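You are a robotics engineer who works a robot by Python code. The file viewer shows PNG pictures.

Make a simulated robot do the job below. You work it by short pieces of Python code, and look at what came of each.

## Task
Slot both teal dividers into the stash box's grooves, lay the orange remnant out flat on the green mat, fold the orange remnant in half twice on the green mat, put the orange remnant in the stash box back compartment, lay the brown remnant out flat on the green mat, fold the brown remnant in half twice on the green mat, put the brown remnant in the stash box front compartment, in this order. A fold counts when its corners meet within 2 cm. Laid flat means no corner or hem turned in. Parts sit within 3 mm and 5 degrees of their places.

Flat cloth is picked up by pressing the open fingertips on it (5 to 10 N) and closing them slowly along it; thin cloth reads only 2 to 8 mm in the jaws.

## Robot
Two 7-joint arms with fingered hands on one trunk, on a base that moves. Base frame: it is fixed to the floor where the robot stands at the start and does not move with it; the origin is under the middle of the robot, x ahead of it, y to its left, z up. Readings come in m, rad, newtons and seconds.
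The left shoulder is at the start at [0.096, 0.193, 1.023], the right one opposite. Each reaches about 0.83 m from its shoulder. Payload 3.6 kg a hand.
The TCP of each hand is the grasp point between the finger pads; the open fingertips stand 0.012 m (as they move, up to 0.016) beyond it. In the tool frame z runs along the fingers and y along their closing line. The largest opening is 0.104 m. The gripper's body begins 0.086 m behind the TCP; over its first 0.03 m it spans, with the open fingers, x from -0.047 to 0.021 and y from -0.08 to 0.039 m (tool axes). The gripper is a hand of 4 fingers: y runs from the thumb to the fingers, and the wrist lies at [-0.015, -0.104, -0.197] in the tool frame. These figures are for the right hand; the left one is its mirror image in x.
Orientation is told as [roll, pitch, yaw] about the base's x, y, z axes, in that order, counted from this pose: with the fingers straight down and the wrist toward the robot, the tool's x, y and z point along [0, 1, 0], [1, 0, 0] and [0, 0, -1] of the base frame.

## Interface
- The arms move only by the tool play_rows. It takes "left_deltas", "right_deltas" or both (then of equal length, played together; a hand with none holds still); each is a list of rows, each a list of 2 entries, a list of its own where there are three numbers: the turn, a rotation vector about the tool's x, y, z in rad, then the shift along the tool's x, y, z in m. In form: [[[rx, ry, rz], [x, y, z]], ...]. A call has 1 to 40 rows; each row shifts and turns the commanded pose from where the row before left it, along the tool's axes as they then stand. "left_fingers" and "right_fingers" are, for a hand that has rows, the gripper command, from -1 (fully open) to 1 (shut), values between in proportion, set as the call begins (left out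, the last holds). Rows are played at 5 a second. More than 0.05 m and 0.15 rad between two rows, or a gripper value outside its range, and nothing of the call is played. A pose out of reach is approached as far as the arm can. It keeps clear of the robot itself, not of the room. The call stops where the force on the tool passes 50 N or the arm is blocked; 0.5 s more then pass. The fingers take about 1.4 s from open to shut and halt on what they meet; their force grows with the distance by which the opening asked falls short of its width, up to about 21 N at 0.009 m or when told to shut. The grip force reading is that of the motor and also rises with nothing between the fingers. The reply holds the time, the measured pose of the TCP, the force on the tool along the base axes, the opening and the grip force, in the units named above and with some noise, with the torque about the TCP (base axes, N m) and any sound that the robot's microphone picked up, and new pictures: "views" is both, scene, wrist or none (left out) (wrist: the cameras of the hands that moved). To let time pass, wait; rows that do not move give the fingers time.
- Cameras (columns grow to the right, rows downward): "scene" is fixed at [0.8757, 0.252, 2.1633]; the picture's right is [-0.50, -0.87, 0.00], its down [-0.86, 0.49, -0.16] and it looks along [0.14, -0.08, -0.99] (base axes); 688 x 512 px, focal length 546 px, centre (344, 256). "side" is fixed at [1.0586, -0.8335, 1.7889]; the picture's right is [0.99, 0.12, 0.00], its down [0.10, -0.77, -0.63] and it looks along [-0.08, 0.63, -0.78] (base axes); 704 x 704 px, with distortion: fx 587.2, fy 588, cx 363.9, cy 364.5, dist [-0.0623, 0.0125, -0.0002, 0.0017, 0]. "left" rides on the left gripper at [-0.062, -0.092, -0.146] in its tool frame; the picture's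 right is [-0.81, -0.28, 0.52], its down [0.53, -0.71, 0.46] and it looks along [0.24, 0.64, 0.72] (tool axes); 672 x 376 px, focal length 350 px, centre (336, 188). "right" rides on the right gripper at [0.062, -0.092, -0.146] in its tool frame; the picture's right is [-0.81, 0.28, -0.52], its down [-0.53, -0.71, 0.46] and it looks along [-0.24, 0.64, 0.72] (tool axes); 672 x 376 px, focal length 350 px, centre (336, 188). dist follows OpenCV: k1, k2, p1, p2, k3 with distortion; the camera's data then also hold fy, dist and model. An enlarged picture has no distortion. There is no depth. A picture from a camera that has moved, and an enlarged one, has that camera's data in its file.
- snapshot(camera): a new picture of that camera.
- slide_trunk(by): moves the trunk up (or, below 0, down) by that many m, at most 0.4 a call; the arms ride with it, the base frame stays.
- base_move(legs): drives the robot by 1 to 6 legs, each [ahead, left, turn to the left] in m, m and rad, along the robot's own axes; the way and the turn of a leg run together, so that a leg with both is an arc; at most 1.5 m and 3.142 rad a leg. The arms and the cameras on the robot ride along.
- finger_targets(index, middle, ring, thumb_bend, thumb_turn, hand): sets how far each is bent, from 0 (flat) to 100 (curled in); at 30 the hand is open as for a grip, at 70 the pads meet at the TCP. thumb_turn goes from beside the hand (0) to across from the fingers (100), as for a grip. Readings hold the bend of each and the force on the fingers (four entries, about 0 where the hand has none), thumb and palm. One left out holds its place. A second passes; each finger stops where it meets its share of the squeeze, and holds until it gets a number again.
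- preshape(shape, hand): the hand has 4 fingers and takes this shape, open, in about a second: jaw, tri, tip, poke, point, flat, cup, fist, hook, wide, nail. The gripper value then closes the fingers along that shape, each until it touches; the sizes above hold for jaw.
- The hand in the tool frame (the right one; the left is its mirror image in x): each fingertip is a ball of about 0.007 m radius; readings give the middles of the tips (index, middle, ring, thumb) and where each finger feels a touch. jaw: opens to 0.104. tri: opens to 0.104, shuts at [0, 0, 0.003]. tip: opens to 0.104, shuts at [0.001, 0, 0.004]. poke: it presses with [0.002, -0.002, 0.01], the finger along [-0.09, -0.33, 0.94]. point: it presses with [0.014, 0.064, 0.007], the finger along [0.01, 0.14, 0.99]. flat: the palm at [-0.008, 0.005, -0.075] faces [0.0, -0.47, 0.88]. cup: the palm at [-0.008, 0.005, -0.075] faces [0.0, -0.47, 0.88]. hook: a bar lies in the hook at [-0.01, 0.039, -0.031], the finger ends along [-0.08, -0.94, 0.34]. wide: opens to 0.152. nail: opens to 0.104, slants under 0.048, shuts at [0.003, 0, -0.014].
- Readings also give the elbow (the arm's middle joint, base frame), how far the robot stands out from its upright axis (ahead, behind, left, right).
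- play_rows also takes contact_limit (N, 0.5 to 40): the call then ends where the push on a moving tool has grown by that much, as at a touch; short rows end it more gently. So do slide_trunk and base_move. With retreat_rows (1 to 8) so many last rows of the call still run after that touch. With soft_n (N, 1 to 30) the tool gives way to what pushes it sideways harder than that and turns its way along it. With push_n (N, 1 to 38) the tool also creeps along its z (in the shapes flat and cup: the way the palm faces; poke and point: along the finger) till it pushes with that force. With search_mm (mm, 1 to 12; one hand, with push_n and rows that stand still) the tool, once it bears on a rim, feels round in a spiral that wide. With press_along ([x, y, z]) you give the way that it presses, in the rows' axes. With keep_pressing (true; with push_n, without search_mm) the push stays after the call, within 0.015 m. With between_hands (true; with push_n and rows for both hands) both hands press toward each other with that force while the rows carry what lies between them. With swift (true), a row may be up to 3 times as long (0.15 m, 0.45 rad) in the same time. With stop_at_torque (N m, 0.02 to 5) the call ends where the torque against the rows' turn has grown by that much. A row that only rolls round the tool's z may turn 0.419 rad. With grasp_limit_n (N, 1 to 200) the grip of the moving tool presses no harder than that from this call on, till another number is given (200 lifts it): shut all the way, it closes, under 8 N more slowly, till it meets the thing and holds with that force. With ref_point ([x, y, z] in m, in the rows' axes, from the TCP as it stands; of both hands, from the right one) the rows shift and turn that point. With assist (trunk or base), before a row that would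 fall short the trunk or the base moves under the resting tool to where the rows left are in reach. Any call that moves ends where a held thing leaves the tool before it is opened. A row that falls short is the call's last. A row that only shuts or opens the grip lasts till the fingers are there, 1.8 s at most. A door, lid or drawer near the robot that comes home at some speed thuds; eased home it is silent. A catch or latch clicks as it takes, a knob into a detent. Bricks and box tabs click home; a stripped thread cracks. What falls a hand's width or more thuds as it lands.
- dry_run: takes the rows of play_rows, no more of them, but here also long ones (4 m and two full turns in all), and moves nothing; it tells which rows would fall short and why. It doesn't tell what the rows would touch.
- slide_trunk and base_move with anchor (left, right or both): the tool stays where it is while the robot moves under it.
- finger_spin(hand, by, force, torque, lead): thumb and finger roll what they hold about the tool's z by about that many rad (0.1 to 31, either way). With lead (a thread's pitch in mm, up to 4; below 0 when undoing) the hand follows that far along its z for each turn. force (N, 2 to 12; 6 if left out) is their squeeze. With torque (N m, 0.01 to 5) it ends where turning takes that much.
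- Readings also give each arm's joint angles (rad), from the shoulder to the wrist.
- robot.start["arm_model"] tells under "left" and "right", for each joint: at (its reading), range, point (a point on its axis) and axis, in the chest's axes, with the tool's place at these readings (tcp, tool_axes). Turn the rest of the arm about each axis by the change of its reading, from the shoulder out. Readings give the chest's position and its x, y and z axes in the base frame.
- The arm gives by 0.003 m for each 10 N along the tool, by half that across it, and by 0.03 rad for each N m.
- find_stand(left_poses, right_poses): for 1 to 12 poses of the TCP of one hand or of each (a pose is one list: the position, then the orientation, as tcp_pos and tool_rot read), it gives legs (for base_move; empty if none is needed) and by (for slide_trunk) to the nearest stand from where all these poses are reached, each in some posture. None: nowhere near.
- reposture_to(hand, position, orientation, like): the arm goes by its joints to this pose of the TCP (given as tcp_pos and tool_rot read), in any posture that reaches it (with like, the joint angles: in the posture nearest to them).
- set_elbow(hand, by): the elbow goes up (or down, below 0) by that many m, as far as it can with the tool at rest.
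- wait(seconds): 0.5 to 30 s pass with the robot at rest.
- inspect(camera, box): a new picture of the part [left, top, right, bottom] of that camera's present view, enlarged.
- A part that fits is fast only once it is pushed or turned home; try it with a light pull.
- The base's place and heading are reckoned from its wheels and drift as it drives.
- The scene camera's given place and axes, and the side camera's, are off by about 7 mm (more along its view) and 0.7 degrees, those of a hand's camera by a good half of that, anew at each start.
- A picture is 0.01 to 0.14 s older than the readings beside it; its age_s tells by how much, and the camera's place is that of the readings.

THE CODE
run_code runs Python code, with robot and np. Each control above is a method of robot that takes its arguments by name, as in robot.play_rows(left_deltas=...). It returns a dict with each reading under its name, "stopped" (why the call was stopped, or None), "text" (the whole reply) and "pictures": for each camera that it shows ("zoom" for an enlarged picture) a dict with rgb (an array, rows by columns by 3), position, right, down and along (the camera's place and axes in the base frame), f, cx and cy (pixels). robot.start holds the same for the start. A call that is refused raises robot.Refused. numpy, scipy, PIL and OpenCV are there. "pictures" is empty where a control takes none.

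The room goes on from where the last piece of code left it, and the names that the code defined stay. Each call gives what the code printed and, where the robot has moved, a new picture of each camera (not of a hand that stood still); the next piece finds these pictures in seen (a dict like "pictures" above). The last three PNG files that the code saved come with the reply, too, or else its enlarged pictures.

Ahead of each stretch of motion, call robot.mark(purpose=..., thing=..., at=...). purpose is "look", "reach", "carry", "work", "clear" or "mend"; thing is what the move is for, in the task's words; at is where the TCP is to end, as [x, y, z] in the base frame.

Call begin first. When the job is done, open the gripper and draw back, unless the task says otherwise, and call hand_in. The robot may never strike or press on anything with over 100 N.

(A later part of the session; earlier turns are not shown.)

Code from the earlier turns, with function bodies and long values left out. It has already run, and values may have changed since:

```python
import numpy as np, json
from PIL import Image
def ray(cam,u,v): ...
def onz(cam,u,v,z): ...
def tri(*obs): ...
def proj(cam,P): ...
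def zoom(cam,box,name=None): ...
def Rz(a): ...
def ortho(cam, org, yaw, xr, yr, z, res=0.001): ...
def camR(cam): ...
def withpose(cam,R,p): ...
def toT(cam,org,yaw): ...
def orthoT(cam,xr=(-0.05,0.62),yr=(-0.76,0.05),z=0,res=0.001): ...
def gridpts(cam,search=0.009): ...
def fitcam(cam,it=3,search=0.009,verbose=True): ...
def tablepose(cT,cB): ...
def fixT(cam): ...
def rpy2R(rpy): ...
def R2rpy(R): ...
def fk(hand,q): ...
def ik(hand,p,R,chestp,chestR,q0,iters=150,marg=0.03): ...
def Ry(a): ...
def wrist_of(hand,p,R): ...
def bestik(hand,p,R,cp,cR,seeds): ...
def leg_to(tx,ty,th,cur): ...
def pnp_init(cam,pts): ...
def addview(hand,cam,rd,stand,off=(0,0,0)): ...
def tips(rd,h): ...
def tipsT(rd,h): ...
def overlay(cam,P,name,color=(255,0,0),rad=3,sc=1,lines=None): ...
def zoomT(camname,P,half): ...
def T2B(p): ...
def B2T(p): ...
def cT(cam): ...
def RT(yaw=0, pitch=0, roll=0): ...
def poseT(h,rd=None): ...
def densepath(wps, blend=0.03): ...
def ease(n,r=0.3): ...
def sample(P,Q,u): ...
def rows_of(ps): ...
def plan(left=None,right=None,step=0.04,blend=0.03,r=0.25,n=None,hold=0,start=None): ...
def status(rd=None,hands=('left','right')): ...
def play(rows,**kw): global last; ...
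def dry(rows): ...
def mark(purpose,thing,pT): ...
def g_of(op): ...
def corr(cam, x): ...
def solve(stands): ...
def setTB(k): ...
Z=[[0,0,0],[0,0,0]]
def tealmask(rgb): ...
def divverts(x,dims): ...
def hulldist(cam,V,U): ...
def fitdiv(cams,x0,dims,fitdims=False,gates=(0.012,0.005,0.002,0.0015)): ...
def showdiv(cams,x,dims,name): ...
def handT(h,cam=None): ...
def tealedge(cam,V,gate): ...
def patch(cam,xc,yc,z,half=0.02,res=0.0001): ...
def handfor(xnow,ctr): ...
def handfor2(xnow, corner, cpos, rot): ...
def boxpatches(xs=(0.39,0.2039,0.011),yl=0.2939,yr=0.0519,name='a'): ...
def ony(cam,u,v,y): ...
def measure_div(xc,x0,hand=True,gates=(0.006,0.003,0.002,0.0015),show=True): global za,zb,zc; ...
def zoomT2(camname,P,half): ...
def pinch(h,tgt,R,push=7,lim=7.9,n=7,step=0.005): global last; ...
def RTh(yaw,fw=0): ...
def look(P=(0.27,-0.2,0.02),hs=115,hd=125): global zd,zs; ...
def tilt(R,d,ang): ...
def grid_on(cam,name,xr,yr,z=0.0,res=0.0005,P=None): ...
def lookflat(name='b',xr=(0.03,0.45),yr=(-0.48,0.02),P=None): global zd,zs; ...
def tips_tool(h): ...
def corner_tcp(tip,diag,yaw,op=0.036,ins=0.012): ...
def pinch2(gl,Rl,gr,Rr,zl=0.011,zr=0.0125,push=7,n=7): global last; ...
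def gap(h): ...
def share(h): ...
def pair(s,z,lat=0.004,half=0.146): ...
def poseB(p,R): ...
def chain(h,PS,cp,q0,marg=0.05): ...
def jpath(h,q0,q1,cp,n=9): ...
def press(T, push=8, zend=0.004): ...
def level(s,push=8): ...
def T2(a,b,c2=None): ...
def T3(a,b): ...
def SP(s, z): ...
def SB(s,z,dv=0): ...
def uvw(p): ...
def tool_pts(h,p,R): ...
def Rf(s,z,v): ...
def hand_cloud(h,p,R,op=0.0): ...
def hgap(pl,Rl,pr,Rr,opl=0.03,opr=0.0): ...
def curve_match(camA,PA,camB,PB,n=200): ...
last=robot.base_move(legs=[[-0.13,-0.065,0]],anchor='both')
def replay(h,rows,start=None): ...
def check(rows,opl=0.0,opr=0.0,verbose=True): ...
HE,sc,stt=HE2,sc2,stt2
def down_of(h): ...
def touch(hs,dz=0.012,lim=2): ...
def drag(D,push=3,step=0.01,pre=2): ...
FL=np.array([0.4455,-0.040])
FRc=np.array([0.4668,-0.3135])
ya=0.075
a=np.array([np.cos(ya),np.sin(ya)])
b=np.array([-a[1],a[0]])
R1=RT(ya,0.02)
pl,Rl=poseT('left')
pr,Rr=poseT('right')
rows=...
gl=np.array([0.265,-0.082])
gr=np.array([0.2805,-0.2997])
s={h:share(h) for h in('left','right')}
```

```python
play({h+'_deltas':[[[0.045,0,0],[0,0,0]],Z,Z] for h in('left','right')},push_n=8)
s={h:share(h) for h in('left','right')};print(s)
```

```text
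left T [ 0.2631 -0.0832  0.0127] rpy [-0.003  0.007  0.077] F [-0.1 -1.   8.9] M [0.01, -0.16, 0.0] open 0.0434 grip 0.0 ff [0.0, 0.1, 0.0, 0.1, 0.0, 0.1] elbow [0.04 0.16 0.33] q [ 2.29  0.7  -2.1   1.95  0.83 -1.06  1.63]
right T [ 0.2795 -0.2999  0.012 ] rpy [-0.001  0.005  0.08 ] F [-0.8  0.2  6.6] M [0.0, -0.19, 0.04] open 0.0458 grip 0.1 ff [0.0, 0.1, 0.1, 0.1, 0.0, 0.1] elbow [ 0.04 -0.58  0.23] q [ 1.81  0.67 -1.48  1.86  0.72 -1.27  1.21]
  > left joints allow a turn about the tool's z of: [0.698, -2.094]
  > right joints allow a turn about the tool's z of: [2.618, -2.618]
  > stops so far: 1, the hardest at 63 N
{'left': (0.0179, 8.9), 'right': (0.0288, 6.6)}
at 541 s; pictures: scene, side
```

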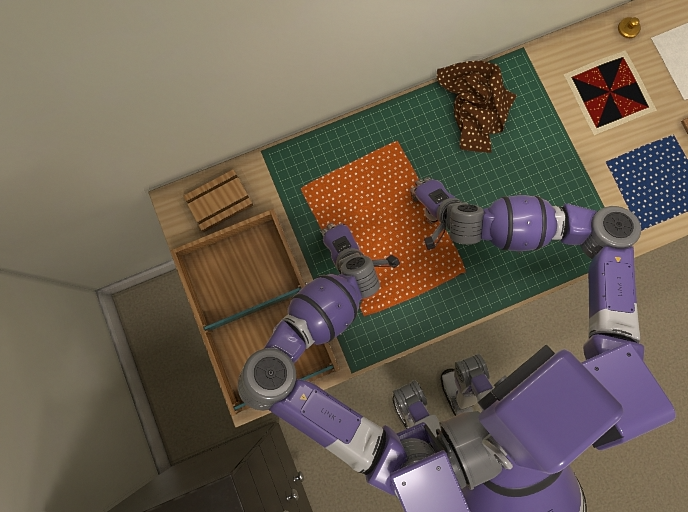

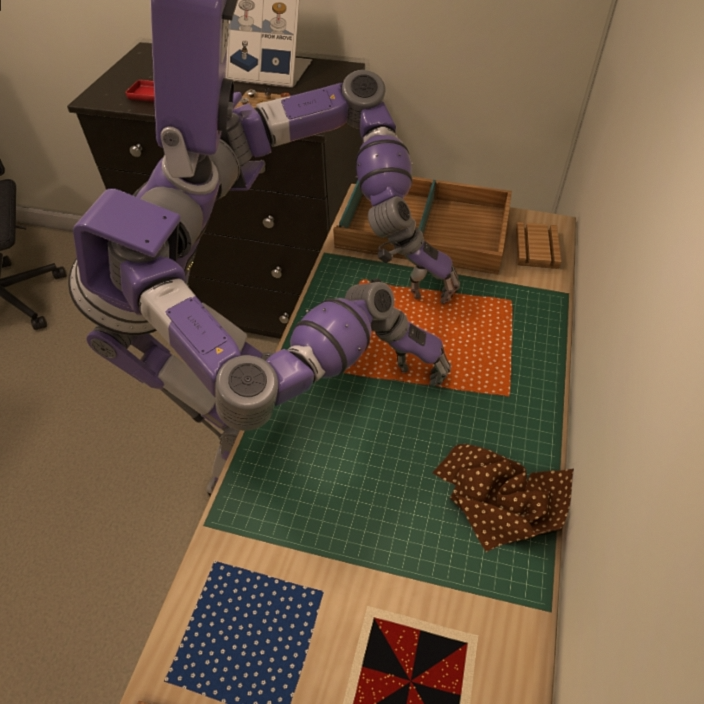

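```python
s=level(s)
mark('work','orange remnant',poseT('left')[0])
play({h+'_deltas':[Z]*8 for h in('left','right')},push_n=7,left_fingers=1,right_fingers=1,grasp_limit_n=7.9)
print(gap('left'),gap('right'))
lookflat('b',(0.03,0.50),(-0.42,0.02))
```

```text
left T [ 0.2635 -0.0832  0.0124] rpy [0.001 0.004 0.077] F [-0.4 -0.5  9.1] M [0.05, -0.14, 0.01] open 0.0448 grip 0.0 ff [0.0, 0.0, 0.1, 0.0, 0.1, 0.1] elbow [0.04 0.16 0.33] q [ 2.28  0.7  -2.1   1.95  0.82 -1.07  1.64]
right T [ 0.2791 -0.3     0.0122] rpy [0.002 0.001 0.079] F [0.5 1.  6.8] M [0.0, 0.06, -0.01] open 0.0455 grip 0.1 ff [0.1, 0.1, 0.0, 0.0, 0.0, 0.0] elbow [ 0.04 -0.58  0.22] q [ 1.81  0.67 -1.48  1.86  0.72 -1.27  1.21]
  > left joints allow a turn about the tool's z of: [0.698, -2.094]
  > right joints allow a turn about the tool's z of: [2.618, -2.618]
  > stops so far: 1, the hardest at 63 N
{'left': (0.0151, 9.1), 'right': (-0.0088, 6.8)}
left T [ 0.2641 -0.0824  0.0129] rpy [0.002 0.004 0.077] F [1.  0.2 6.3] M [0.0, -0.06, 0.02] open 0.0 grip 7.7 ff [0.1, 0.0, 0.1, 0.0, 0.6, 0.0] elbow [0.04 0.16 0.33] q [ 2.29  0.7  -2.1   1.96  0.82 -1.07  1.64]
right T [ 0.2798 -0.2993  0.0134] rpy [0.002 0.    0.081] F [-0.4  0.6  8.3] M [-0.03, 0.06, 0.02] open 0.0 grip 5.3 ff [0.1, 0.0, 0.0, 0.0, 0.1, 0.0] elbow [ 0.04 -0.58  0.22] q [ 1.81  0.67 -1.48  1.86  0.72 -1.27  1.21]
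  > left_touch: [-, -, -, [-0.0036, -0.0133, 0.0129]]
  > left joints allow a turn about the tool's z of: [0.698, -2.094]
  > right joints allow a turn about the tool's z of: [2.618, -2.618]
  > stops so far: 1, the hardest at 63 N
0.0135 0.0165
at 545 s; pictures: scene, right, left, side, b.png, a.png
```

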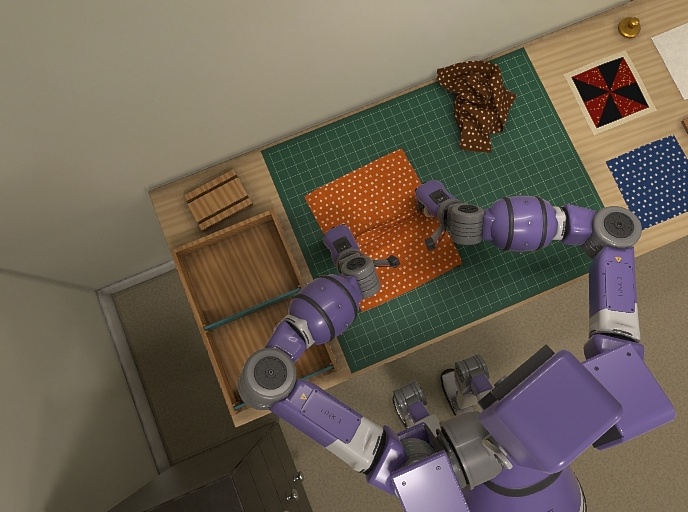

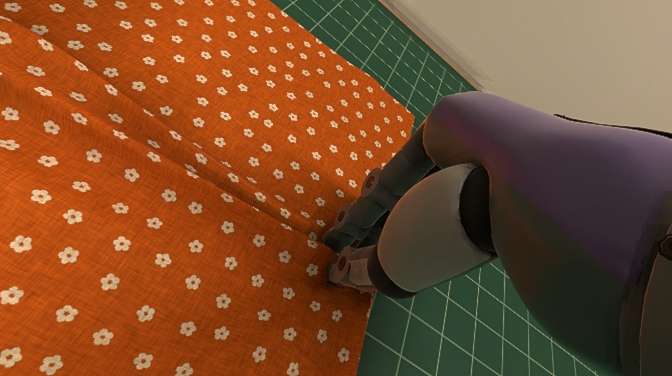

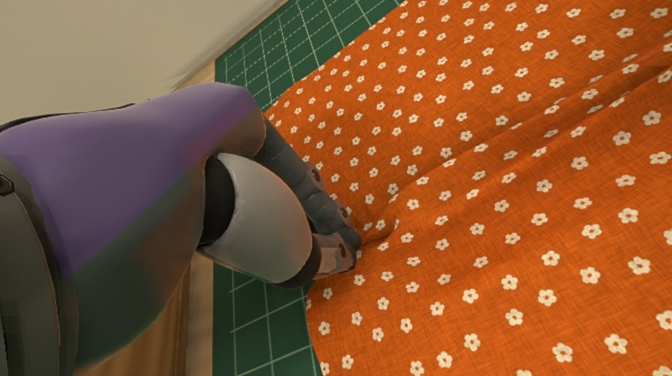

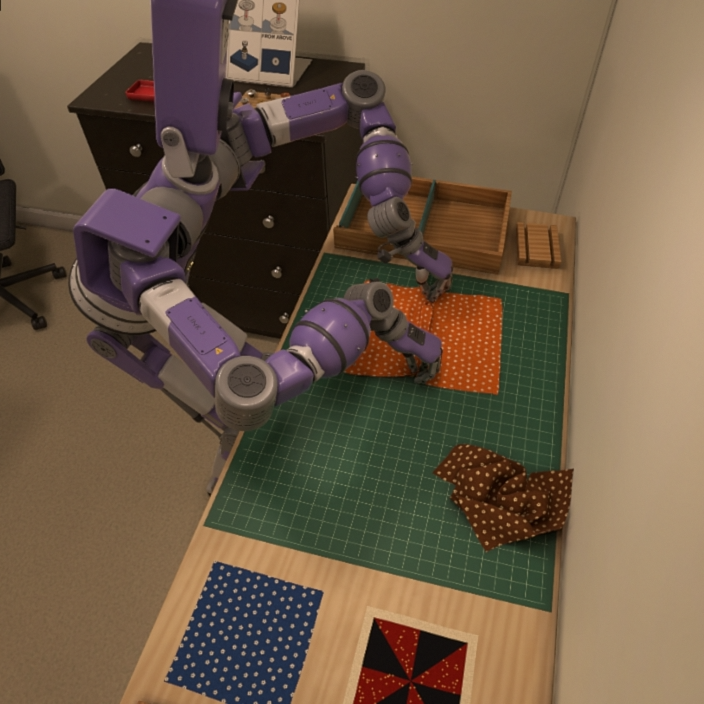

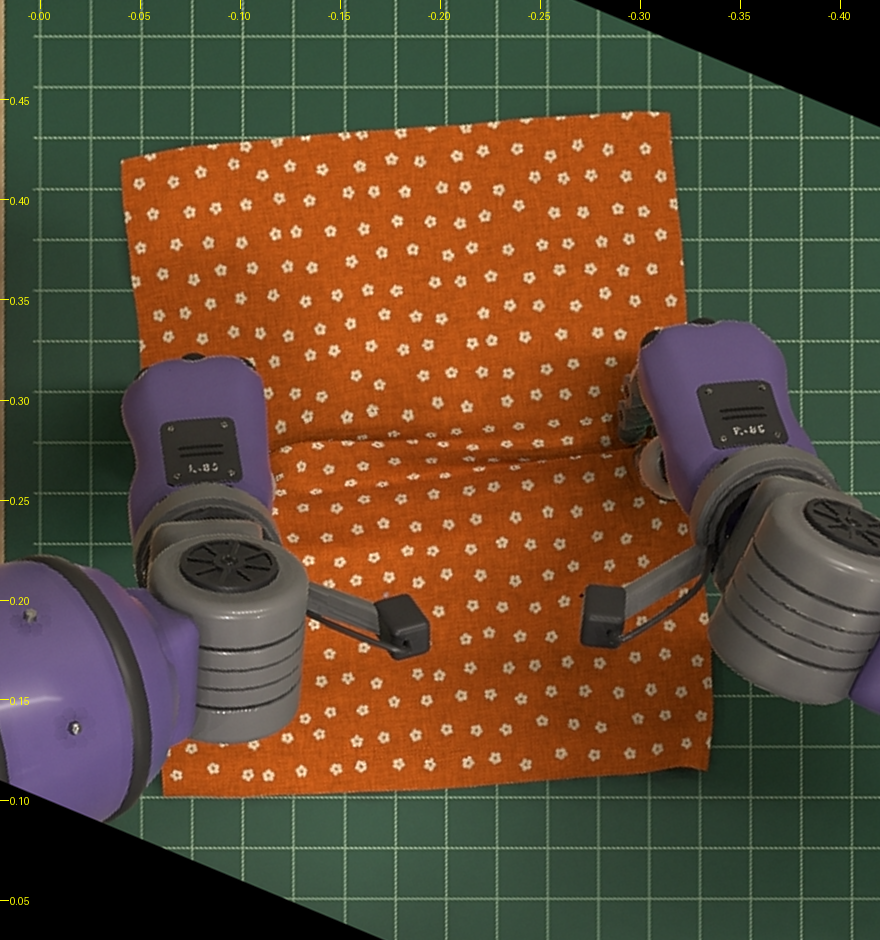

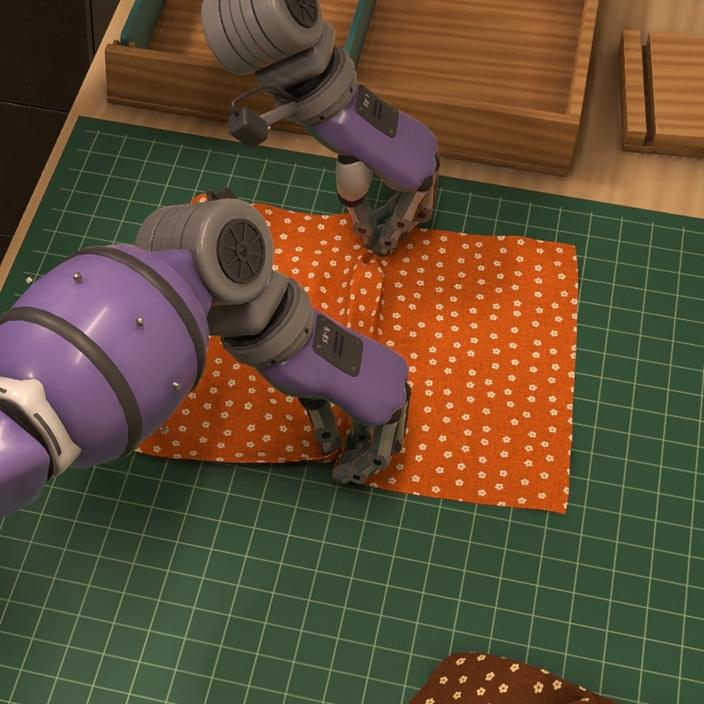

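```python
mark('work','orange remnant',poseT('left')[0]+[0,0,0.03])
W={h:[(poseT(h)[0]+[0,0,0.03],poseT(h)[1])] for h in('left','right')}
rows=plan(**W,step=0.008);rows={k:[Z]*2+v for k,v in rows.items()}
play(rows,left_fingers=1,right_fingers=1,grasp_limit_n=12)
print(gap('left'),gap('right'))
```

```text
left T [ 0.2644 -0.081   0.0387] rpy [0.002 0.011 0.077] F [ 0.  -0.2  0.1] M [0.0, 0.01, -0.02] open 0.0 grip 11.8 ff [0.1, 0.0, 0.0, 0.0, 0.1, 0.0] elbow [0.04 0.16 0.34] q [ 2.34  0.72 -2.06  1.98  0.9  -1.1   1.58]
right T [ 0.2792 -0.3001  0.0383] rpy [-0.001  0.004  0.08 ] F [-0.1 -0.4  0.2] M [0.02, 0.01, 0.02] open 0.0 grip 12.6 ff [0.0, 0.1, 0.1, 0.1, 0.1, 0.1] elbow [ 0.04 -0.58  0.24] q [ 1.85  0.68 -1.45  1.89  0.77 -1.32  1.19]
  > left joints allow a turn about the tool's z of: [0.698, -2.094]
  > right joints allow a turn about the tool's z of: [2.443, -2.793]
  > stops so far: 1, the hardest at 63 N
0.0029 0.0122
at 547 s; pictures: scene, right, left, side
```

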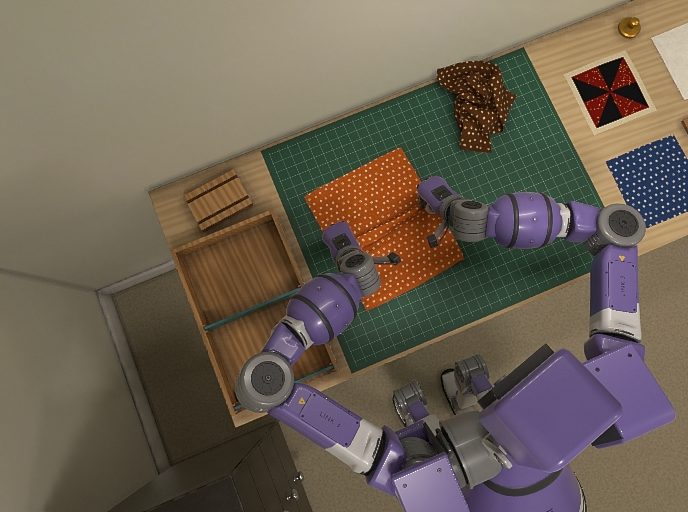

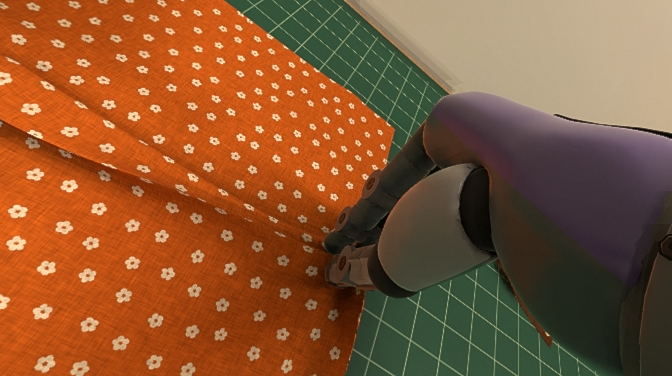

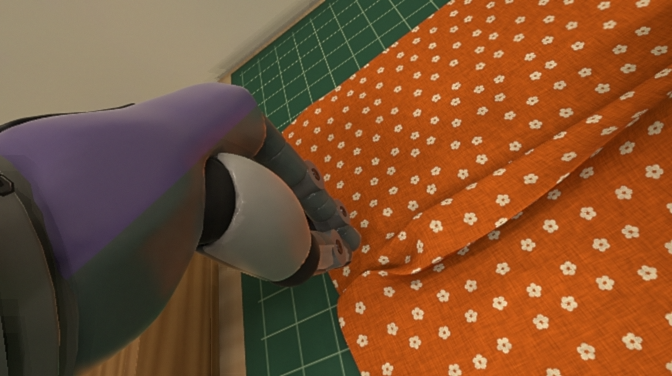

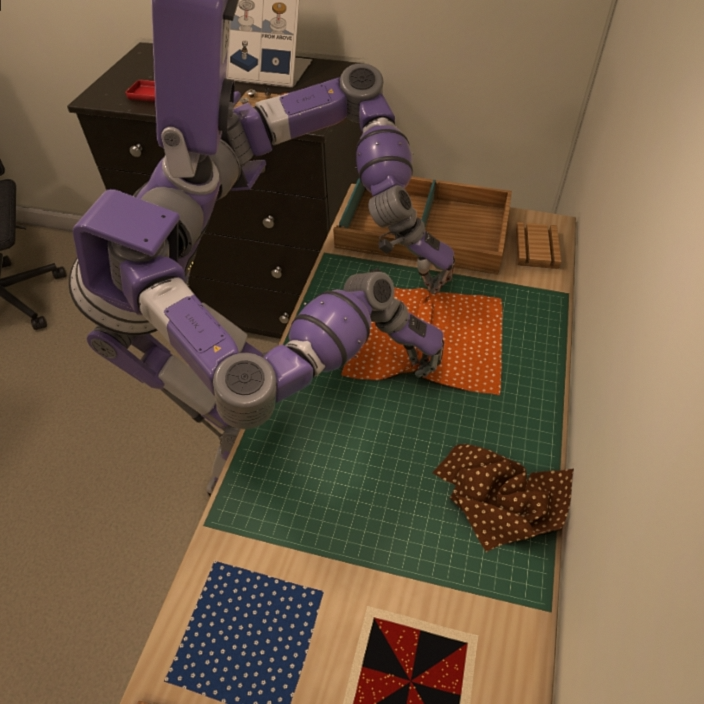

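```python
zl=cT(corr(robot.inspect(camera='left',box=[280,180,520,314])['pictures']['zoom'],HE['left']));Image.fromarray(zl['rgb']).resize((1008,564)).save('l.png')
lookflat('b',(0.03,0.50),(-0.42,0.02))
z1=zoomT('side',(0.265,-0.11,0.01),35);Image.fromarray(z1['rgb']).save('a.png')
```

```text
at 547 s; pictures: l.png, b.png, a.png
```

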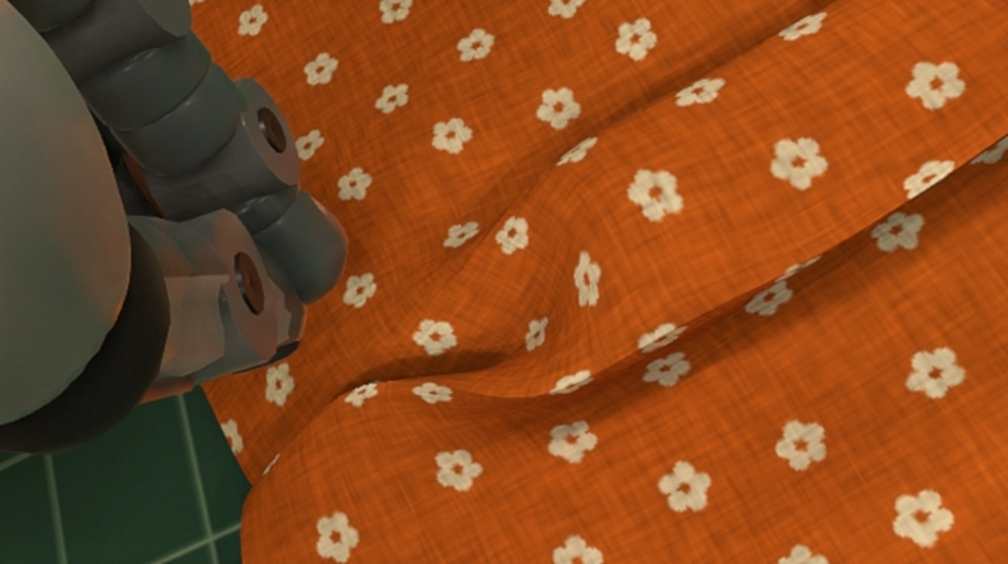

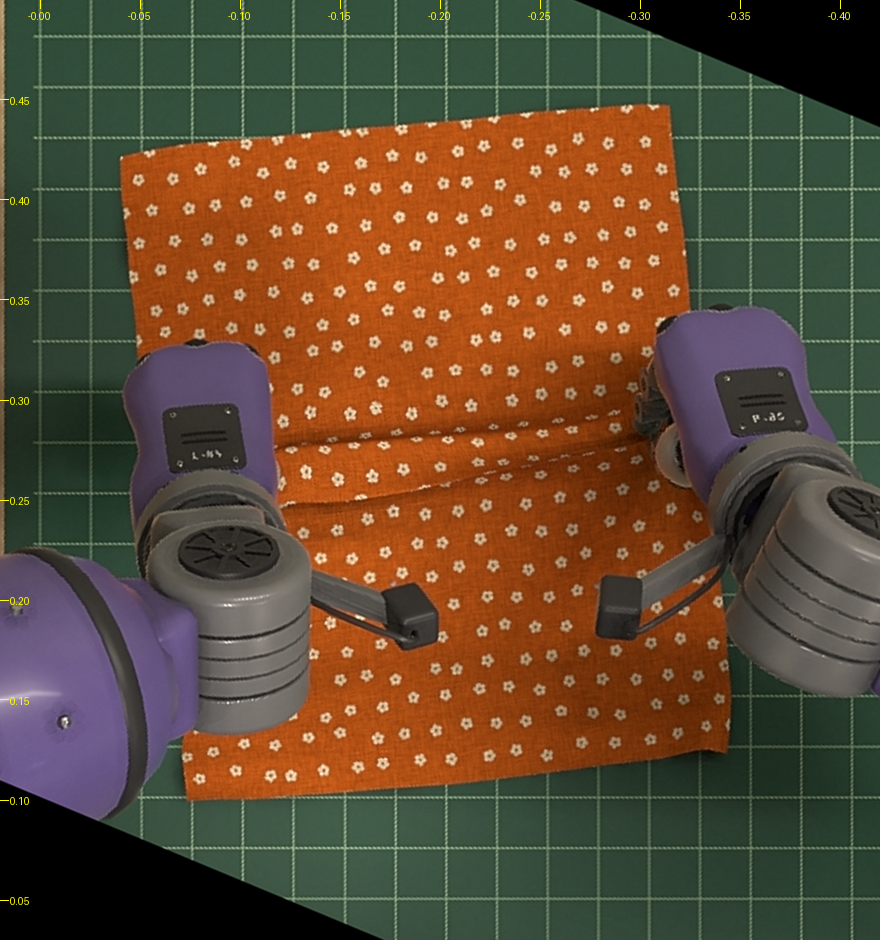

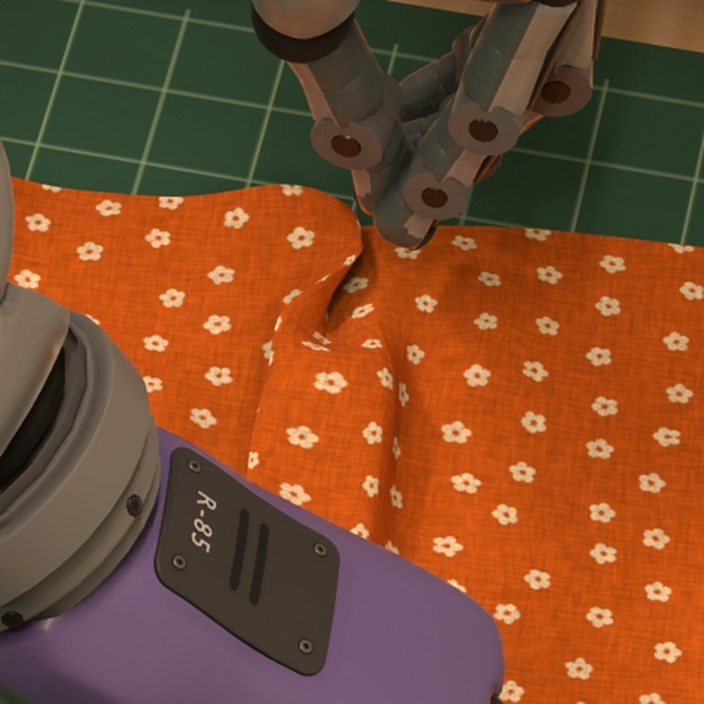

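```python
R1=RT(ya,-0.008);gl=np.array([0.2645,-0.0885])
mark('mend','orange remnant',(gl[0],gl[1],0.012))
play(plan(left=[((gl[0],gl[1],0.03),R1)],n=4),left_fingers=g_of(0.052))
s=press({'left':(gl,R1)})
if abs(s['left'][0])>0.012: s=level(s)
play({'left_deltas':[Z]*8},push_n=7,left_fingers=1,grasp_limit_n=7.9)
print(gap('left'))
zl=cT(corr(robot.inspect(camera='left',box=[280,180,520,314])['pictures']['zoom'],HE['left']));Image.fromarray(zl['rgb']).resize((1008,564)).save('l.png')
lookflat('b',(0.03,0.50),(-0.42,0.02))
z1=zoomT('side',(0.265,-0.11,0.01),35);Image.fromarray(z1['rgb']).save('a.png')
```

```text
left T [ 0.2641 -0.0901  0.0297] rpy [0.002 0.011 0.077] F [-0.8 -0.   0.5] M [-0.01, -0.01, -0.01] open 0.0505 grip 0.1 ff [0.0, 0.0, 0.1, 0.0, 0.0, 0.0] elbow [0.04 0.16 0.34] q [ 2.31  0.69 -2.06  1.97  0.87 -1.11  1.61]
  > left joints allow a turn about the tool's z of: [0.698, -2.094]
  > stops so far: 1, the hardest at 63 N
STOPPED: stopped in row 6 (left hand): the force on the tool changed by as much as was asked; the commanded pose now lies on the row's line, as far along as the tool got
left T [ 0.2629 -0.0896  0.0123] rpy [0.    0.002 0.077] F [-0.2  0.4  0.7] M [0.01, -0.07, 0.01] open 0.052 grip 0.1 ff [0.1, 0.1, 0.0, 0.0, 0.0, 0.0] elbow [0.05 0.15 0.34] q [ 2.28  0.68 -2.1   1.95  0.82 -1.07  1.66]
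  > left joints allow a turn about the tool's z of: [0.698, -2.094]
  > stops so far: 1, the hardest at 63 N
  > stopped in row 6 (left hand): the force on the tool changed by as much as was asked; the commanded pose now lies on the row's line, as far along as the tool got
left T [ 0.264  -0.0903  0.0118] rpy [ 0.001 -0.004  0.077] F [-1.1  1.4  7.1] M [0.04, -0.19, 0.01] open 0.052 grip 0.1 ff [0.0, 0.1, 0.0, 0.1, 0.2, 0.1] elbow [0.05 0.15 0.33] q [ 2.28  0.68 -2.1   1.95  0.81 -1.08  1.66]
  > left joints allow a turn about the tool's z of: [0.698, -2.094]
  > stops so far: 1, the hardest at 63 N
{'left': (0.0265, 7.1)}
left T [ 0.2644 -0.0905  0.0121] rpy [-0.001 -0.006  0.077] F [ 0.4 -0.2  9.3] M [0.03, 0.09, -0.01] open 0.0523 grip 0.2 ff [0.0, 0.1, 0.0, 0.0, 0.1, 0.1] elbow [0.05 0.15 0.33] q [ 2.28  0.68 -2.1   1.95  0.8  -1.08  1.66]
  > left joints allow a turn about the tool's z of: [0.698, -2.094]
  > stops so far: 1, the hardest at 63 N
{'left': (-0.0098, 9.3)}
left T [ 0.2646 -0.0908  0.0126] rpy [-0.009 -0.009  0.077] F [ 0.2 -0.7  9.4] M [0.0, 0.08, -0.06] open 0.0 grip 1.3 ff [0.0, 0.1, 0.0, 0.0, 0.0, 0.0] elbow [0.05 0.16 0.33] q [ 2.28  0.68 -2.09  1.96  0.8  -1.07  1.66]
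  > left joints allow a turn about the tool's z of: [0.698, -2.094]
  > stops so far: 1, the hardest at 63 N
0.019
at 554 s; pictures: scene, left, side, l.png, b.png, a.png
```

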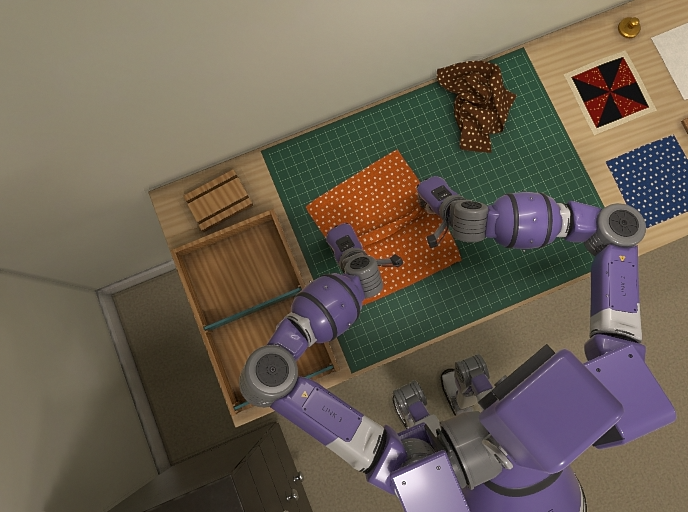

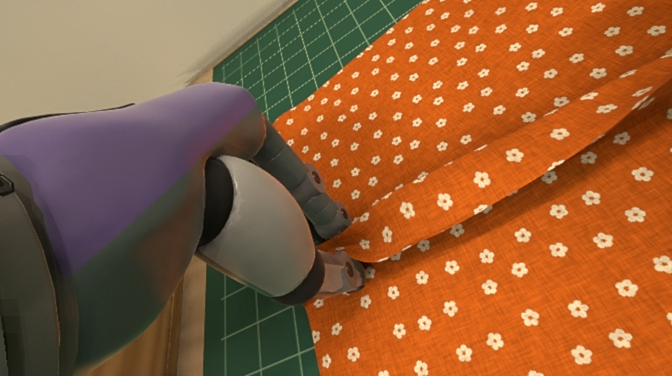

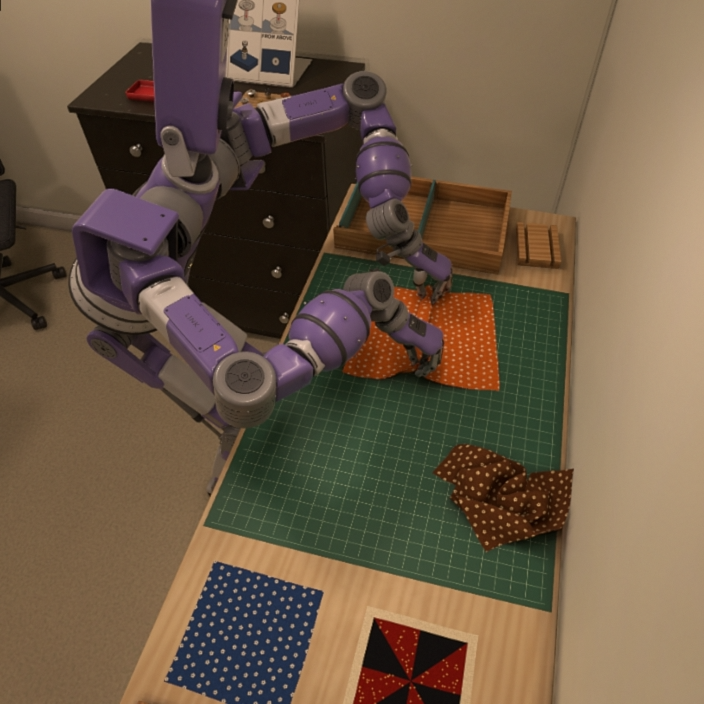

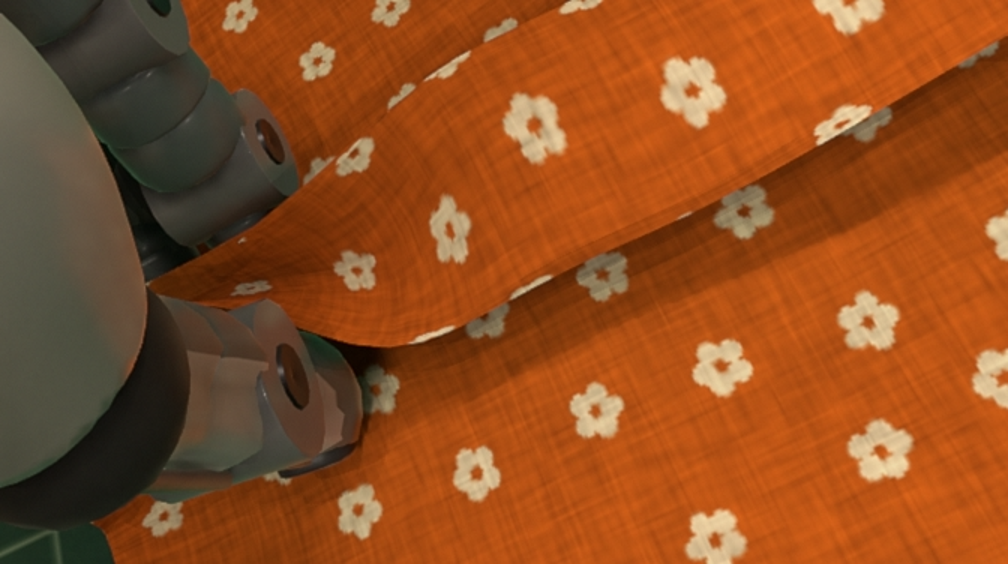

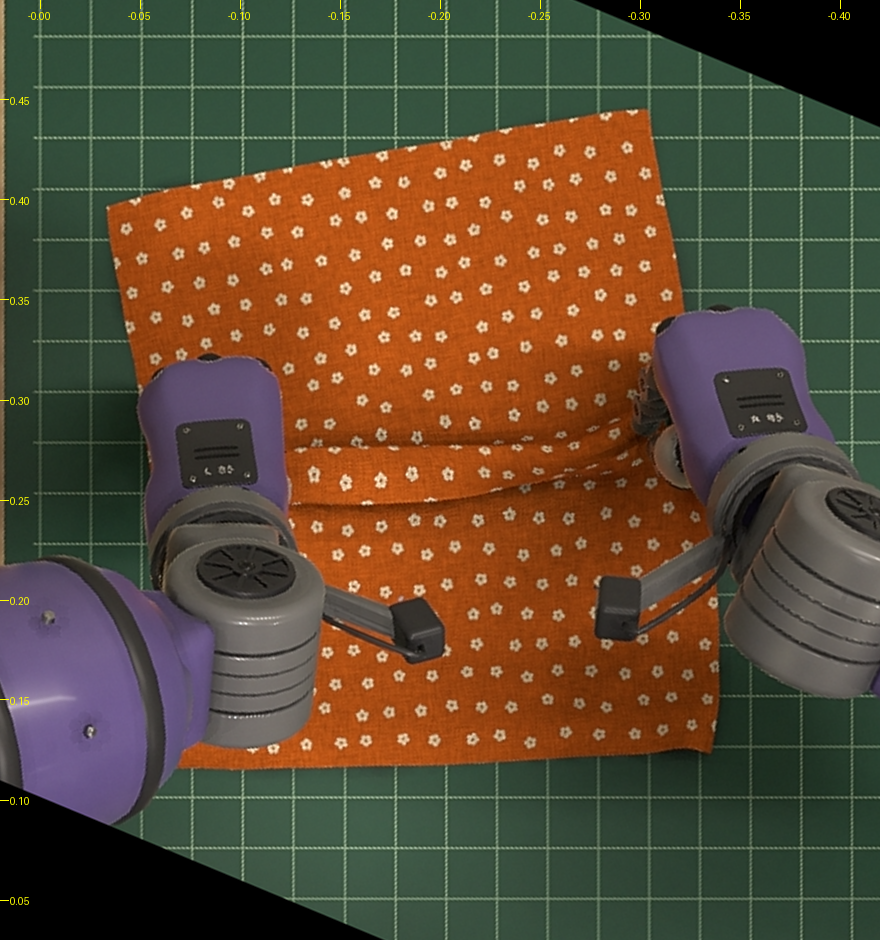

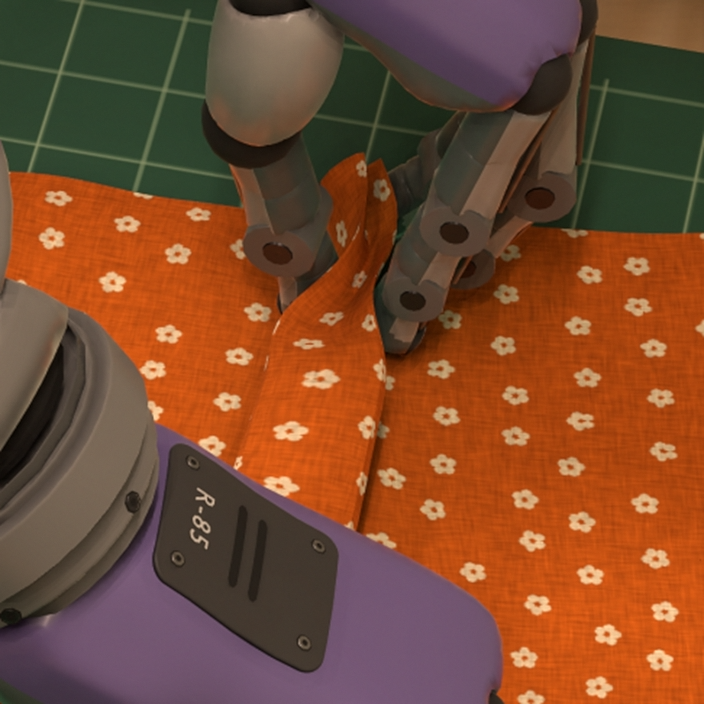

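```python
def fs(L=None,R=None):
    kw={}
    if L: kw['left_poses']=[poseB(np.array(p),r) for p,r in L]
    if R: kw['right_poses']=[poseB(np.array(p),r) for p,r in R]
    o=robot.find_stand(**kw);return o.get('legs'),o.get('by'),o['text'][:110]
def P3(p,z): return np.r_[p,z]
for th,c0 in [(0.44,(0.10,-0.275)),(0.44,(0.13,-0.26)),(0.2,(0.12,-0.24))]:
    a=np.array([np.cos(th),np.sin(th)]);b=np.array([-a[1],a[0]]);c0=np.array(c0);F=c0+0.185*a;M=F-0.093*a
    print(th,c0,M.round(3))
    print(' lay1',fs([(P3(c0+0.103*b,0.17),RT(th,-0.3)),(P3(F-0.03*a+0.103*b,0.02),RT(th,-0.45))],[(P3(c0-0.103*b,0.19),RT(th,-0.3)),(P3(F-0.02*a-0.103*b,0.02),RT(th,-0.45))]))
    print(' gather',fs([(P3(M+0.062*a,z),RT(th-np.pi/2,0)) for z in(0.01,0.15)],[(P3(M-0.062*a,z),RT(th+np.pi/2,0)) for z in (0.01,0.15)]))
    for sg in(1,-1):
        E=M+sg*0.07*b
        print(' lay2',sg,fs([(P3(E+0.062*a,0.02),RT(th-np.pi/2,0.4*sg))],[(P3(E-0.062*a,0.02),RT(th+np.pi/2,-0.4*sg))]),
          'regrip',fs([(P3(E+0.066*a,0.015),RT(th-np.pi/2-0.35,0))],[(P3(E-0.066*a,0.015),RT(th-np.pi/2+0.35,0))]))
```

```text
0.44 [ 0.1   -0.275] [ 0.183 -0.236]
 lay1 ([[0.075, 0.075, 0.0]], 0.0, 'legs: [[0.075, 0.075, 0.0]]\nby: 0.0')
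 gather ([], 0.0, 'legs: []\nby: 0.0')
 lay2 1 ([], 0.0, 'legs: []\nby: 0.0') regrip ([], 0.0, 'legs: []\nby: 0.0')
 lay2 -1 ([[0.075, -0.075, 0.0]], 0.0, 'legs: [[0.075, -0.075, 0.0]]\nby: 0.0') regrip ([[0.075, 0.0, 0.0]], 0.0, 'legs: [[0.075, 0.0, 0.0]]\nby: 0.0')
0.44 [ 0.13 -0.26] [ 0.213 -0.221]
 lay1 ([[0.075, 0.0, 0.0]], 0.0, 'legs: [[0.075, 0.0, 0.0]]\nby: 0.0')
 gather ([], 0.0, 'legs: []\nby: 0.0')
 lay2 1 ([], 0.0, 'legs: []\nby: 0.0') regrip ([], 0.0, 'legs: []\nby: 0.0')
 lay2 -1 ([[0.075, -0.075, 0.0]], 0.0, 'legs: [[0.075, -0.075, 0.0]]\nby: 0.0') regrip ([[0.075, 0.0, 0.0]], 0.0, 'legs: [[0.075, 0.0, 0.0]]\nby: 0.0')
0.2 [ 0.12 -0.24] [ 0.21  -0.222]
 lay1 ([[0.075, 0.075, 0.0]], 0.0, 'legs: [[0.075, 0.075, 0.0]]\nby: 0.0')
 gather ([], 0.0, 'legs: []\nby: 0.0')
 lay2 1 ([[0.0, 0.075, 0.0]], 0.0, 'legs: [[0.0, 0.075, 0.0]]\nby: 0.0') regrip ([[0.075, 0.0, 0.0]], 0.0, 'legs: [[0.075, 0.0, 0.0]]\nby: 0.0')
 lay2 -1 ([[0.075, -0.075, 0.0]], 0.0, 'legs: [[0.075, -0.075, 0.0]]\nby: 0.0') regrip ([[0.075, -0.075, 0.0]], 0.0, 'legs: [[0.075, -0.075, 0.0]]\nby: 0.0')
at 554 s; pictures: scene, side
```

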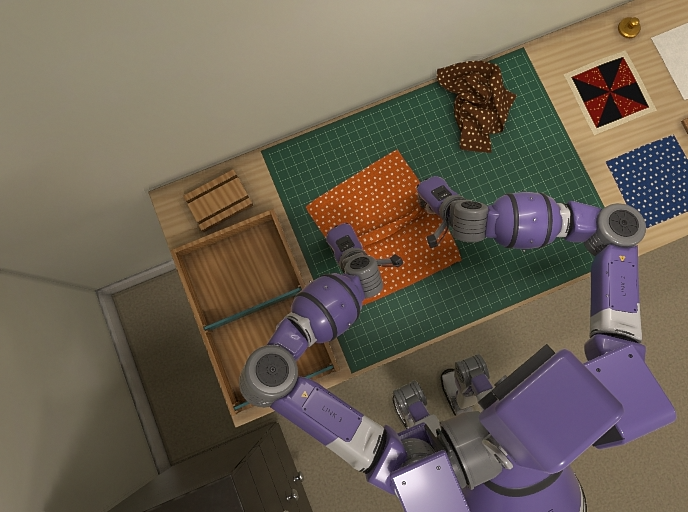

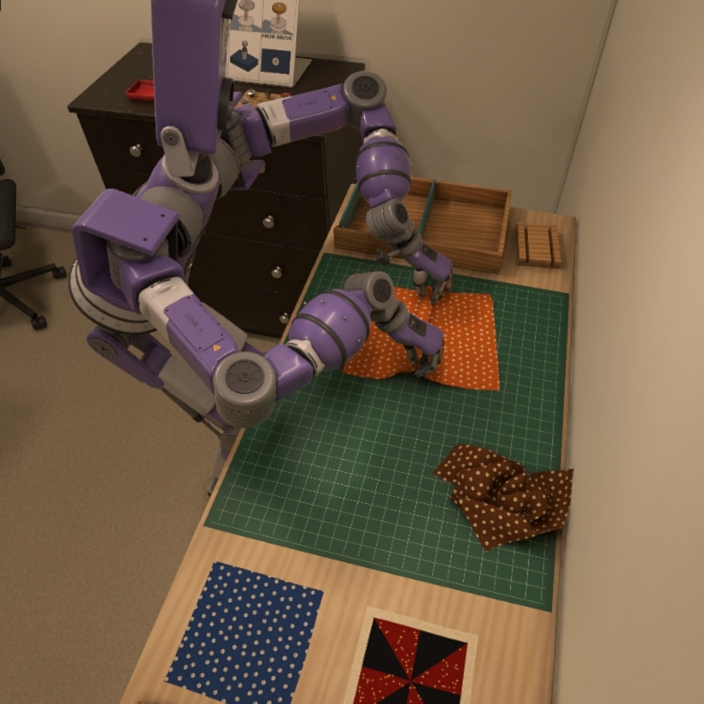

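```python
th=0.44;a=np.array([np.cos(th),np.sin(th)]);b=np.array([-a[1],a[0]])
def lay1(c0,p0,p1,hw=0.1025,dz=0.018):
    c0=np.array(c0);pl,Rl=poseT('left');pr,Rr=poseT('right')
    L=[((pl[0],pl[1]-0.002,0.05),Rl),((pl[0]-0.03,pl[1]-0.02,0.165),RT(0.15,-0.05)),(P3(c0-0.02*a+hw*b,0.195-dz),RT(th,p0))]
    R=[((pr[0],pr[1]+0.002,0.068),Rr),((pr[0]-0.02,pr[1]-0.012,0.183),RT(0.15,-0.05)),(P3(c0-0.02*a-hw*b,0.195),RT(th,p0))]
    L2=[(P3(c0+hw*b,0.165-dz),RT(th,p0)),(P3(c0+(0.165-dz)*a+hw*b,0.02),RT(th,p1))]
    R2=[(P3(c0-hw*b,0.165),RT(th,p0)),(P3(c0+0.165*a-hw*b,0.02),RT(th,p1))]
    return L,R,L2,R2
for c0,p0,p1 in [((0.11,-0.265),-0.3,-0.4),((0.11,-0.265),-0.1,-0.3),((0.13,-0.26),-0.2,-0.3)]:
    L,R,L2,R2=lay1(c0,p0,p1);check(plan(left=L+L2,right=R+R2,step=0.04))
```

```text
rows 19 min gap 0.035 at 11 dist [0.204 0.211] | every row is in reach
rows 19 min gap 0.035 at 11 dist [0.204 0.211] | every row is in reach
rows 18 min gap 0.035 at 10 dist [0.204 0.211] | every row is in reach
at 554 s; pictures: scene, side
```

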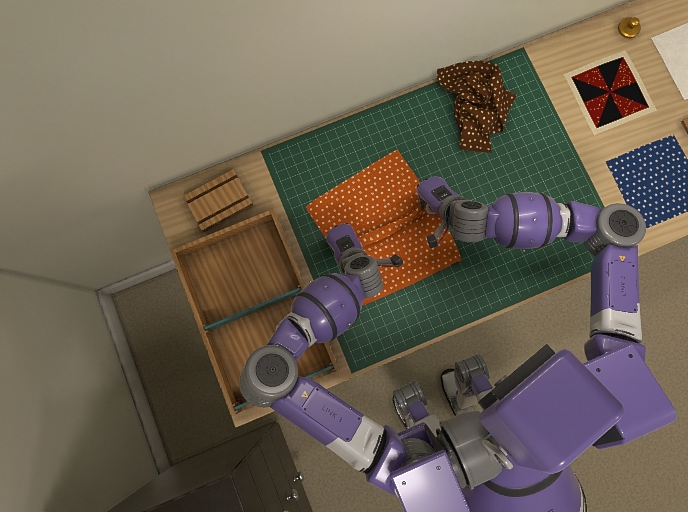

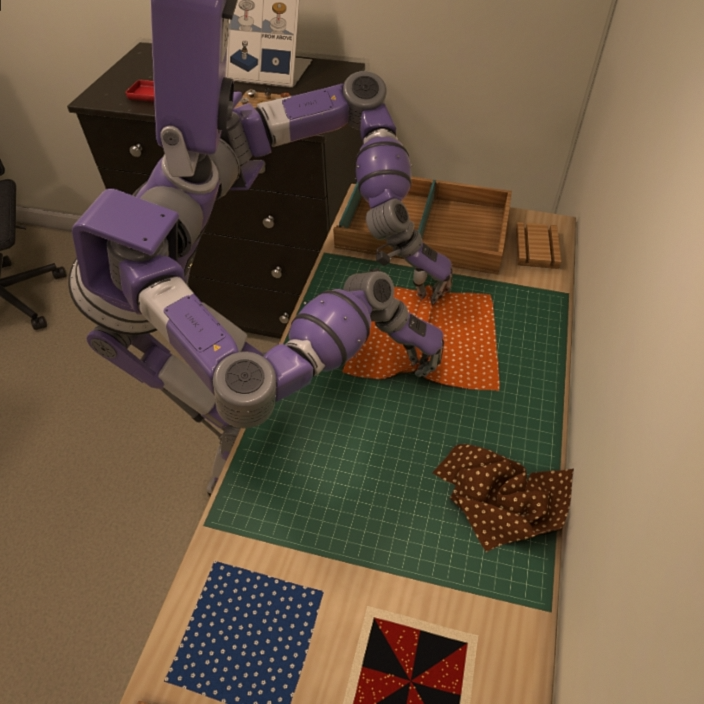

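```python
mark('work','orange remnant',(0.09,-0.27,0.19))
pl,Rl=poseT('left')
rows=plan(left=[(pl+[0,0,0.012],Rl)],step=0.006);rows={k:[Z]*3+v for k,v in rows.items()}
play(rows,left_fingers=1,grasp_limit_n=12);print(gap('left'))
if gap('left')>0.008:
    L,R,L2,R2=lay1((0.11,-0.265),-0.1,-0.4)
    rows=plan(left=L,right=R,step=0.025)
    if check(rows):
        play(rows);print(gap('left'),gap('right'))
        zd=zoomT('side',(0.09,-0.275,0.1),95);Image.fromarray(zd['rgb']).save('a.png')
```

```text
left T [ 0.2634 -0.0895  0.0202] rpy [-0.004 -0.008  0.075] F [-0.4 -0.2 -0.3] M [0.01, -0.02, -0.04] open 0.0 grip 12.2 ff [0.1, 0.0, 0.0, 0.0, 0.0, 0.0] elbow [0.05 0.16 0.34] q [ 2.29  0.69 -2.08  1.97  0.82 -1.09  1.65]
  > left joints allow a turn about the tool's z of: [0.698, -1.92]
  > stops so far: 1, the hardest at 63 N
0.0145
rows 18 min gap 0.029 at 8 dist [0.2   0.212] | every row is in reach
left T [ 0.0484 -0.1806  0.1762] rpy [0.002 0.1   0.44 ] F [ 0.4 -0.1  0.1] M [0.01, 0.03, -0.01] open 0.0 grip 11.6 ff [0.1, 0.0, 0.0, 0.0, 0.0, 0.0] elbow [0.05 0.07 0.46] q [ 2.69  0.38 -1.65  2.43  1.67 -1.69  2.43]
right T [ 0.1348 -0.3668  0.1949] rpy [0.003 0.097 0.442] F [ 0.3 -0.4  0.1] M [-0.01, 0.01, -0.02] open 0.0 grip 11.8 ff [0.0, 0.0, 0.0, 0.1, 0.1, 0.0] elbow [-0.04 -0.67  0.31] q [ 2.12  1.08 -1.14  2.33  1.47 -1.5   0.8 ]
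  > left joints allow a turn about the tool's z of: [0.175, -1.047]
  > right joints allow a turn about the tool's z of: [2.618, -3.665]
  > stops so far: 1, the hardest at 63 N
0.0146 0.0122
at 560 s; pictures: scene, right, left, side, a.png
```

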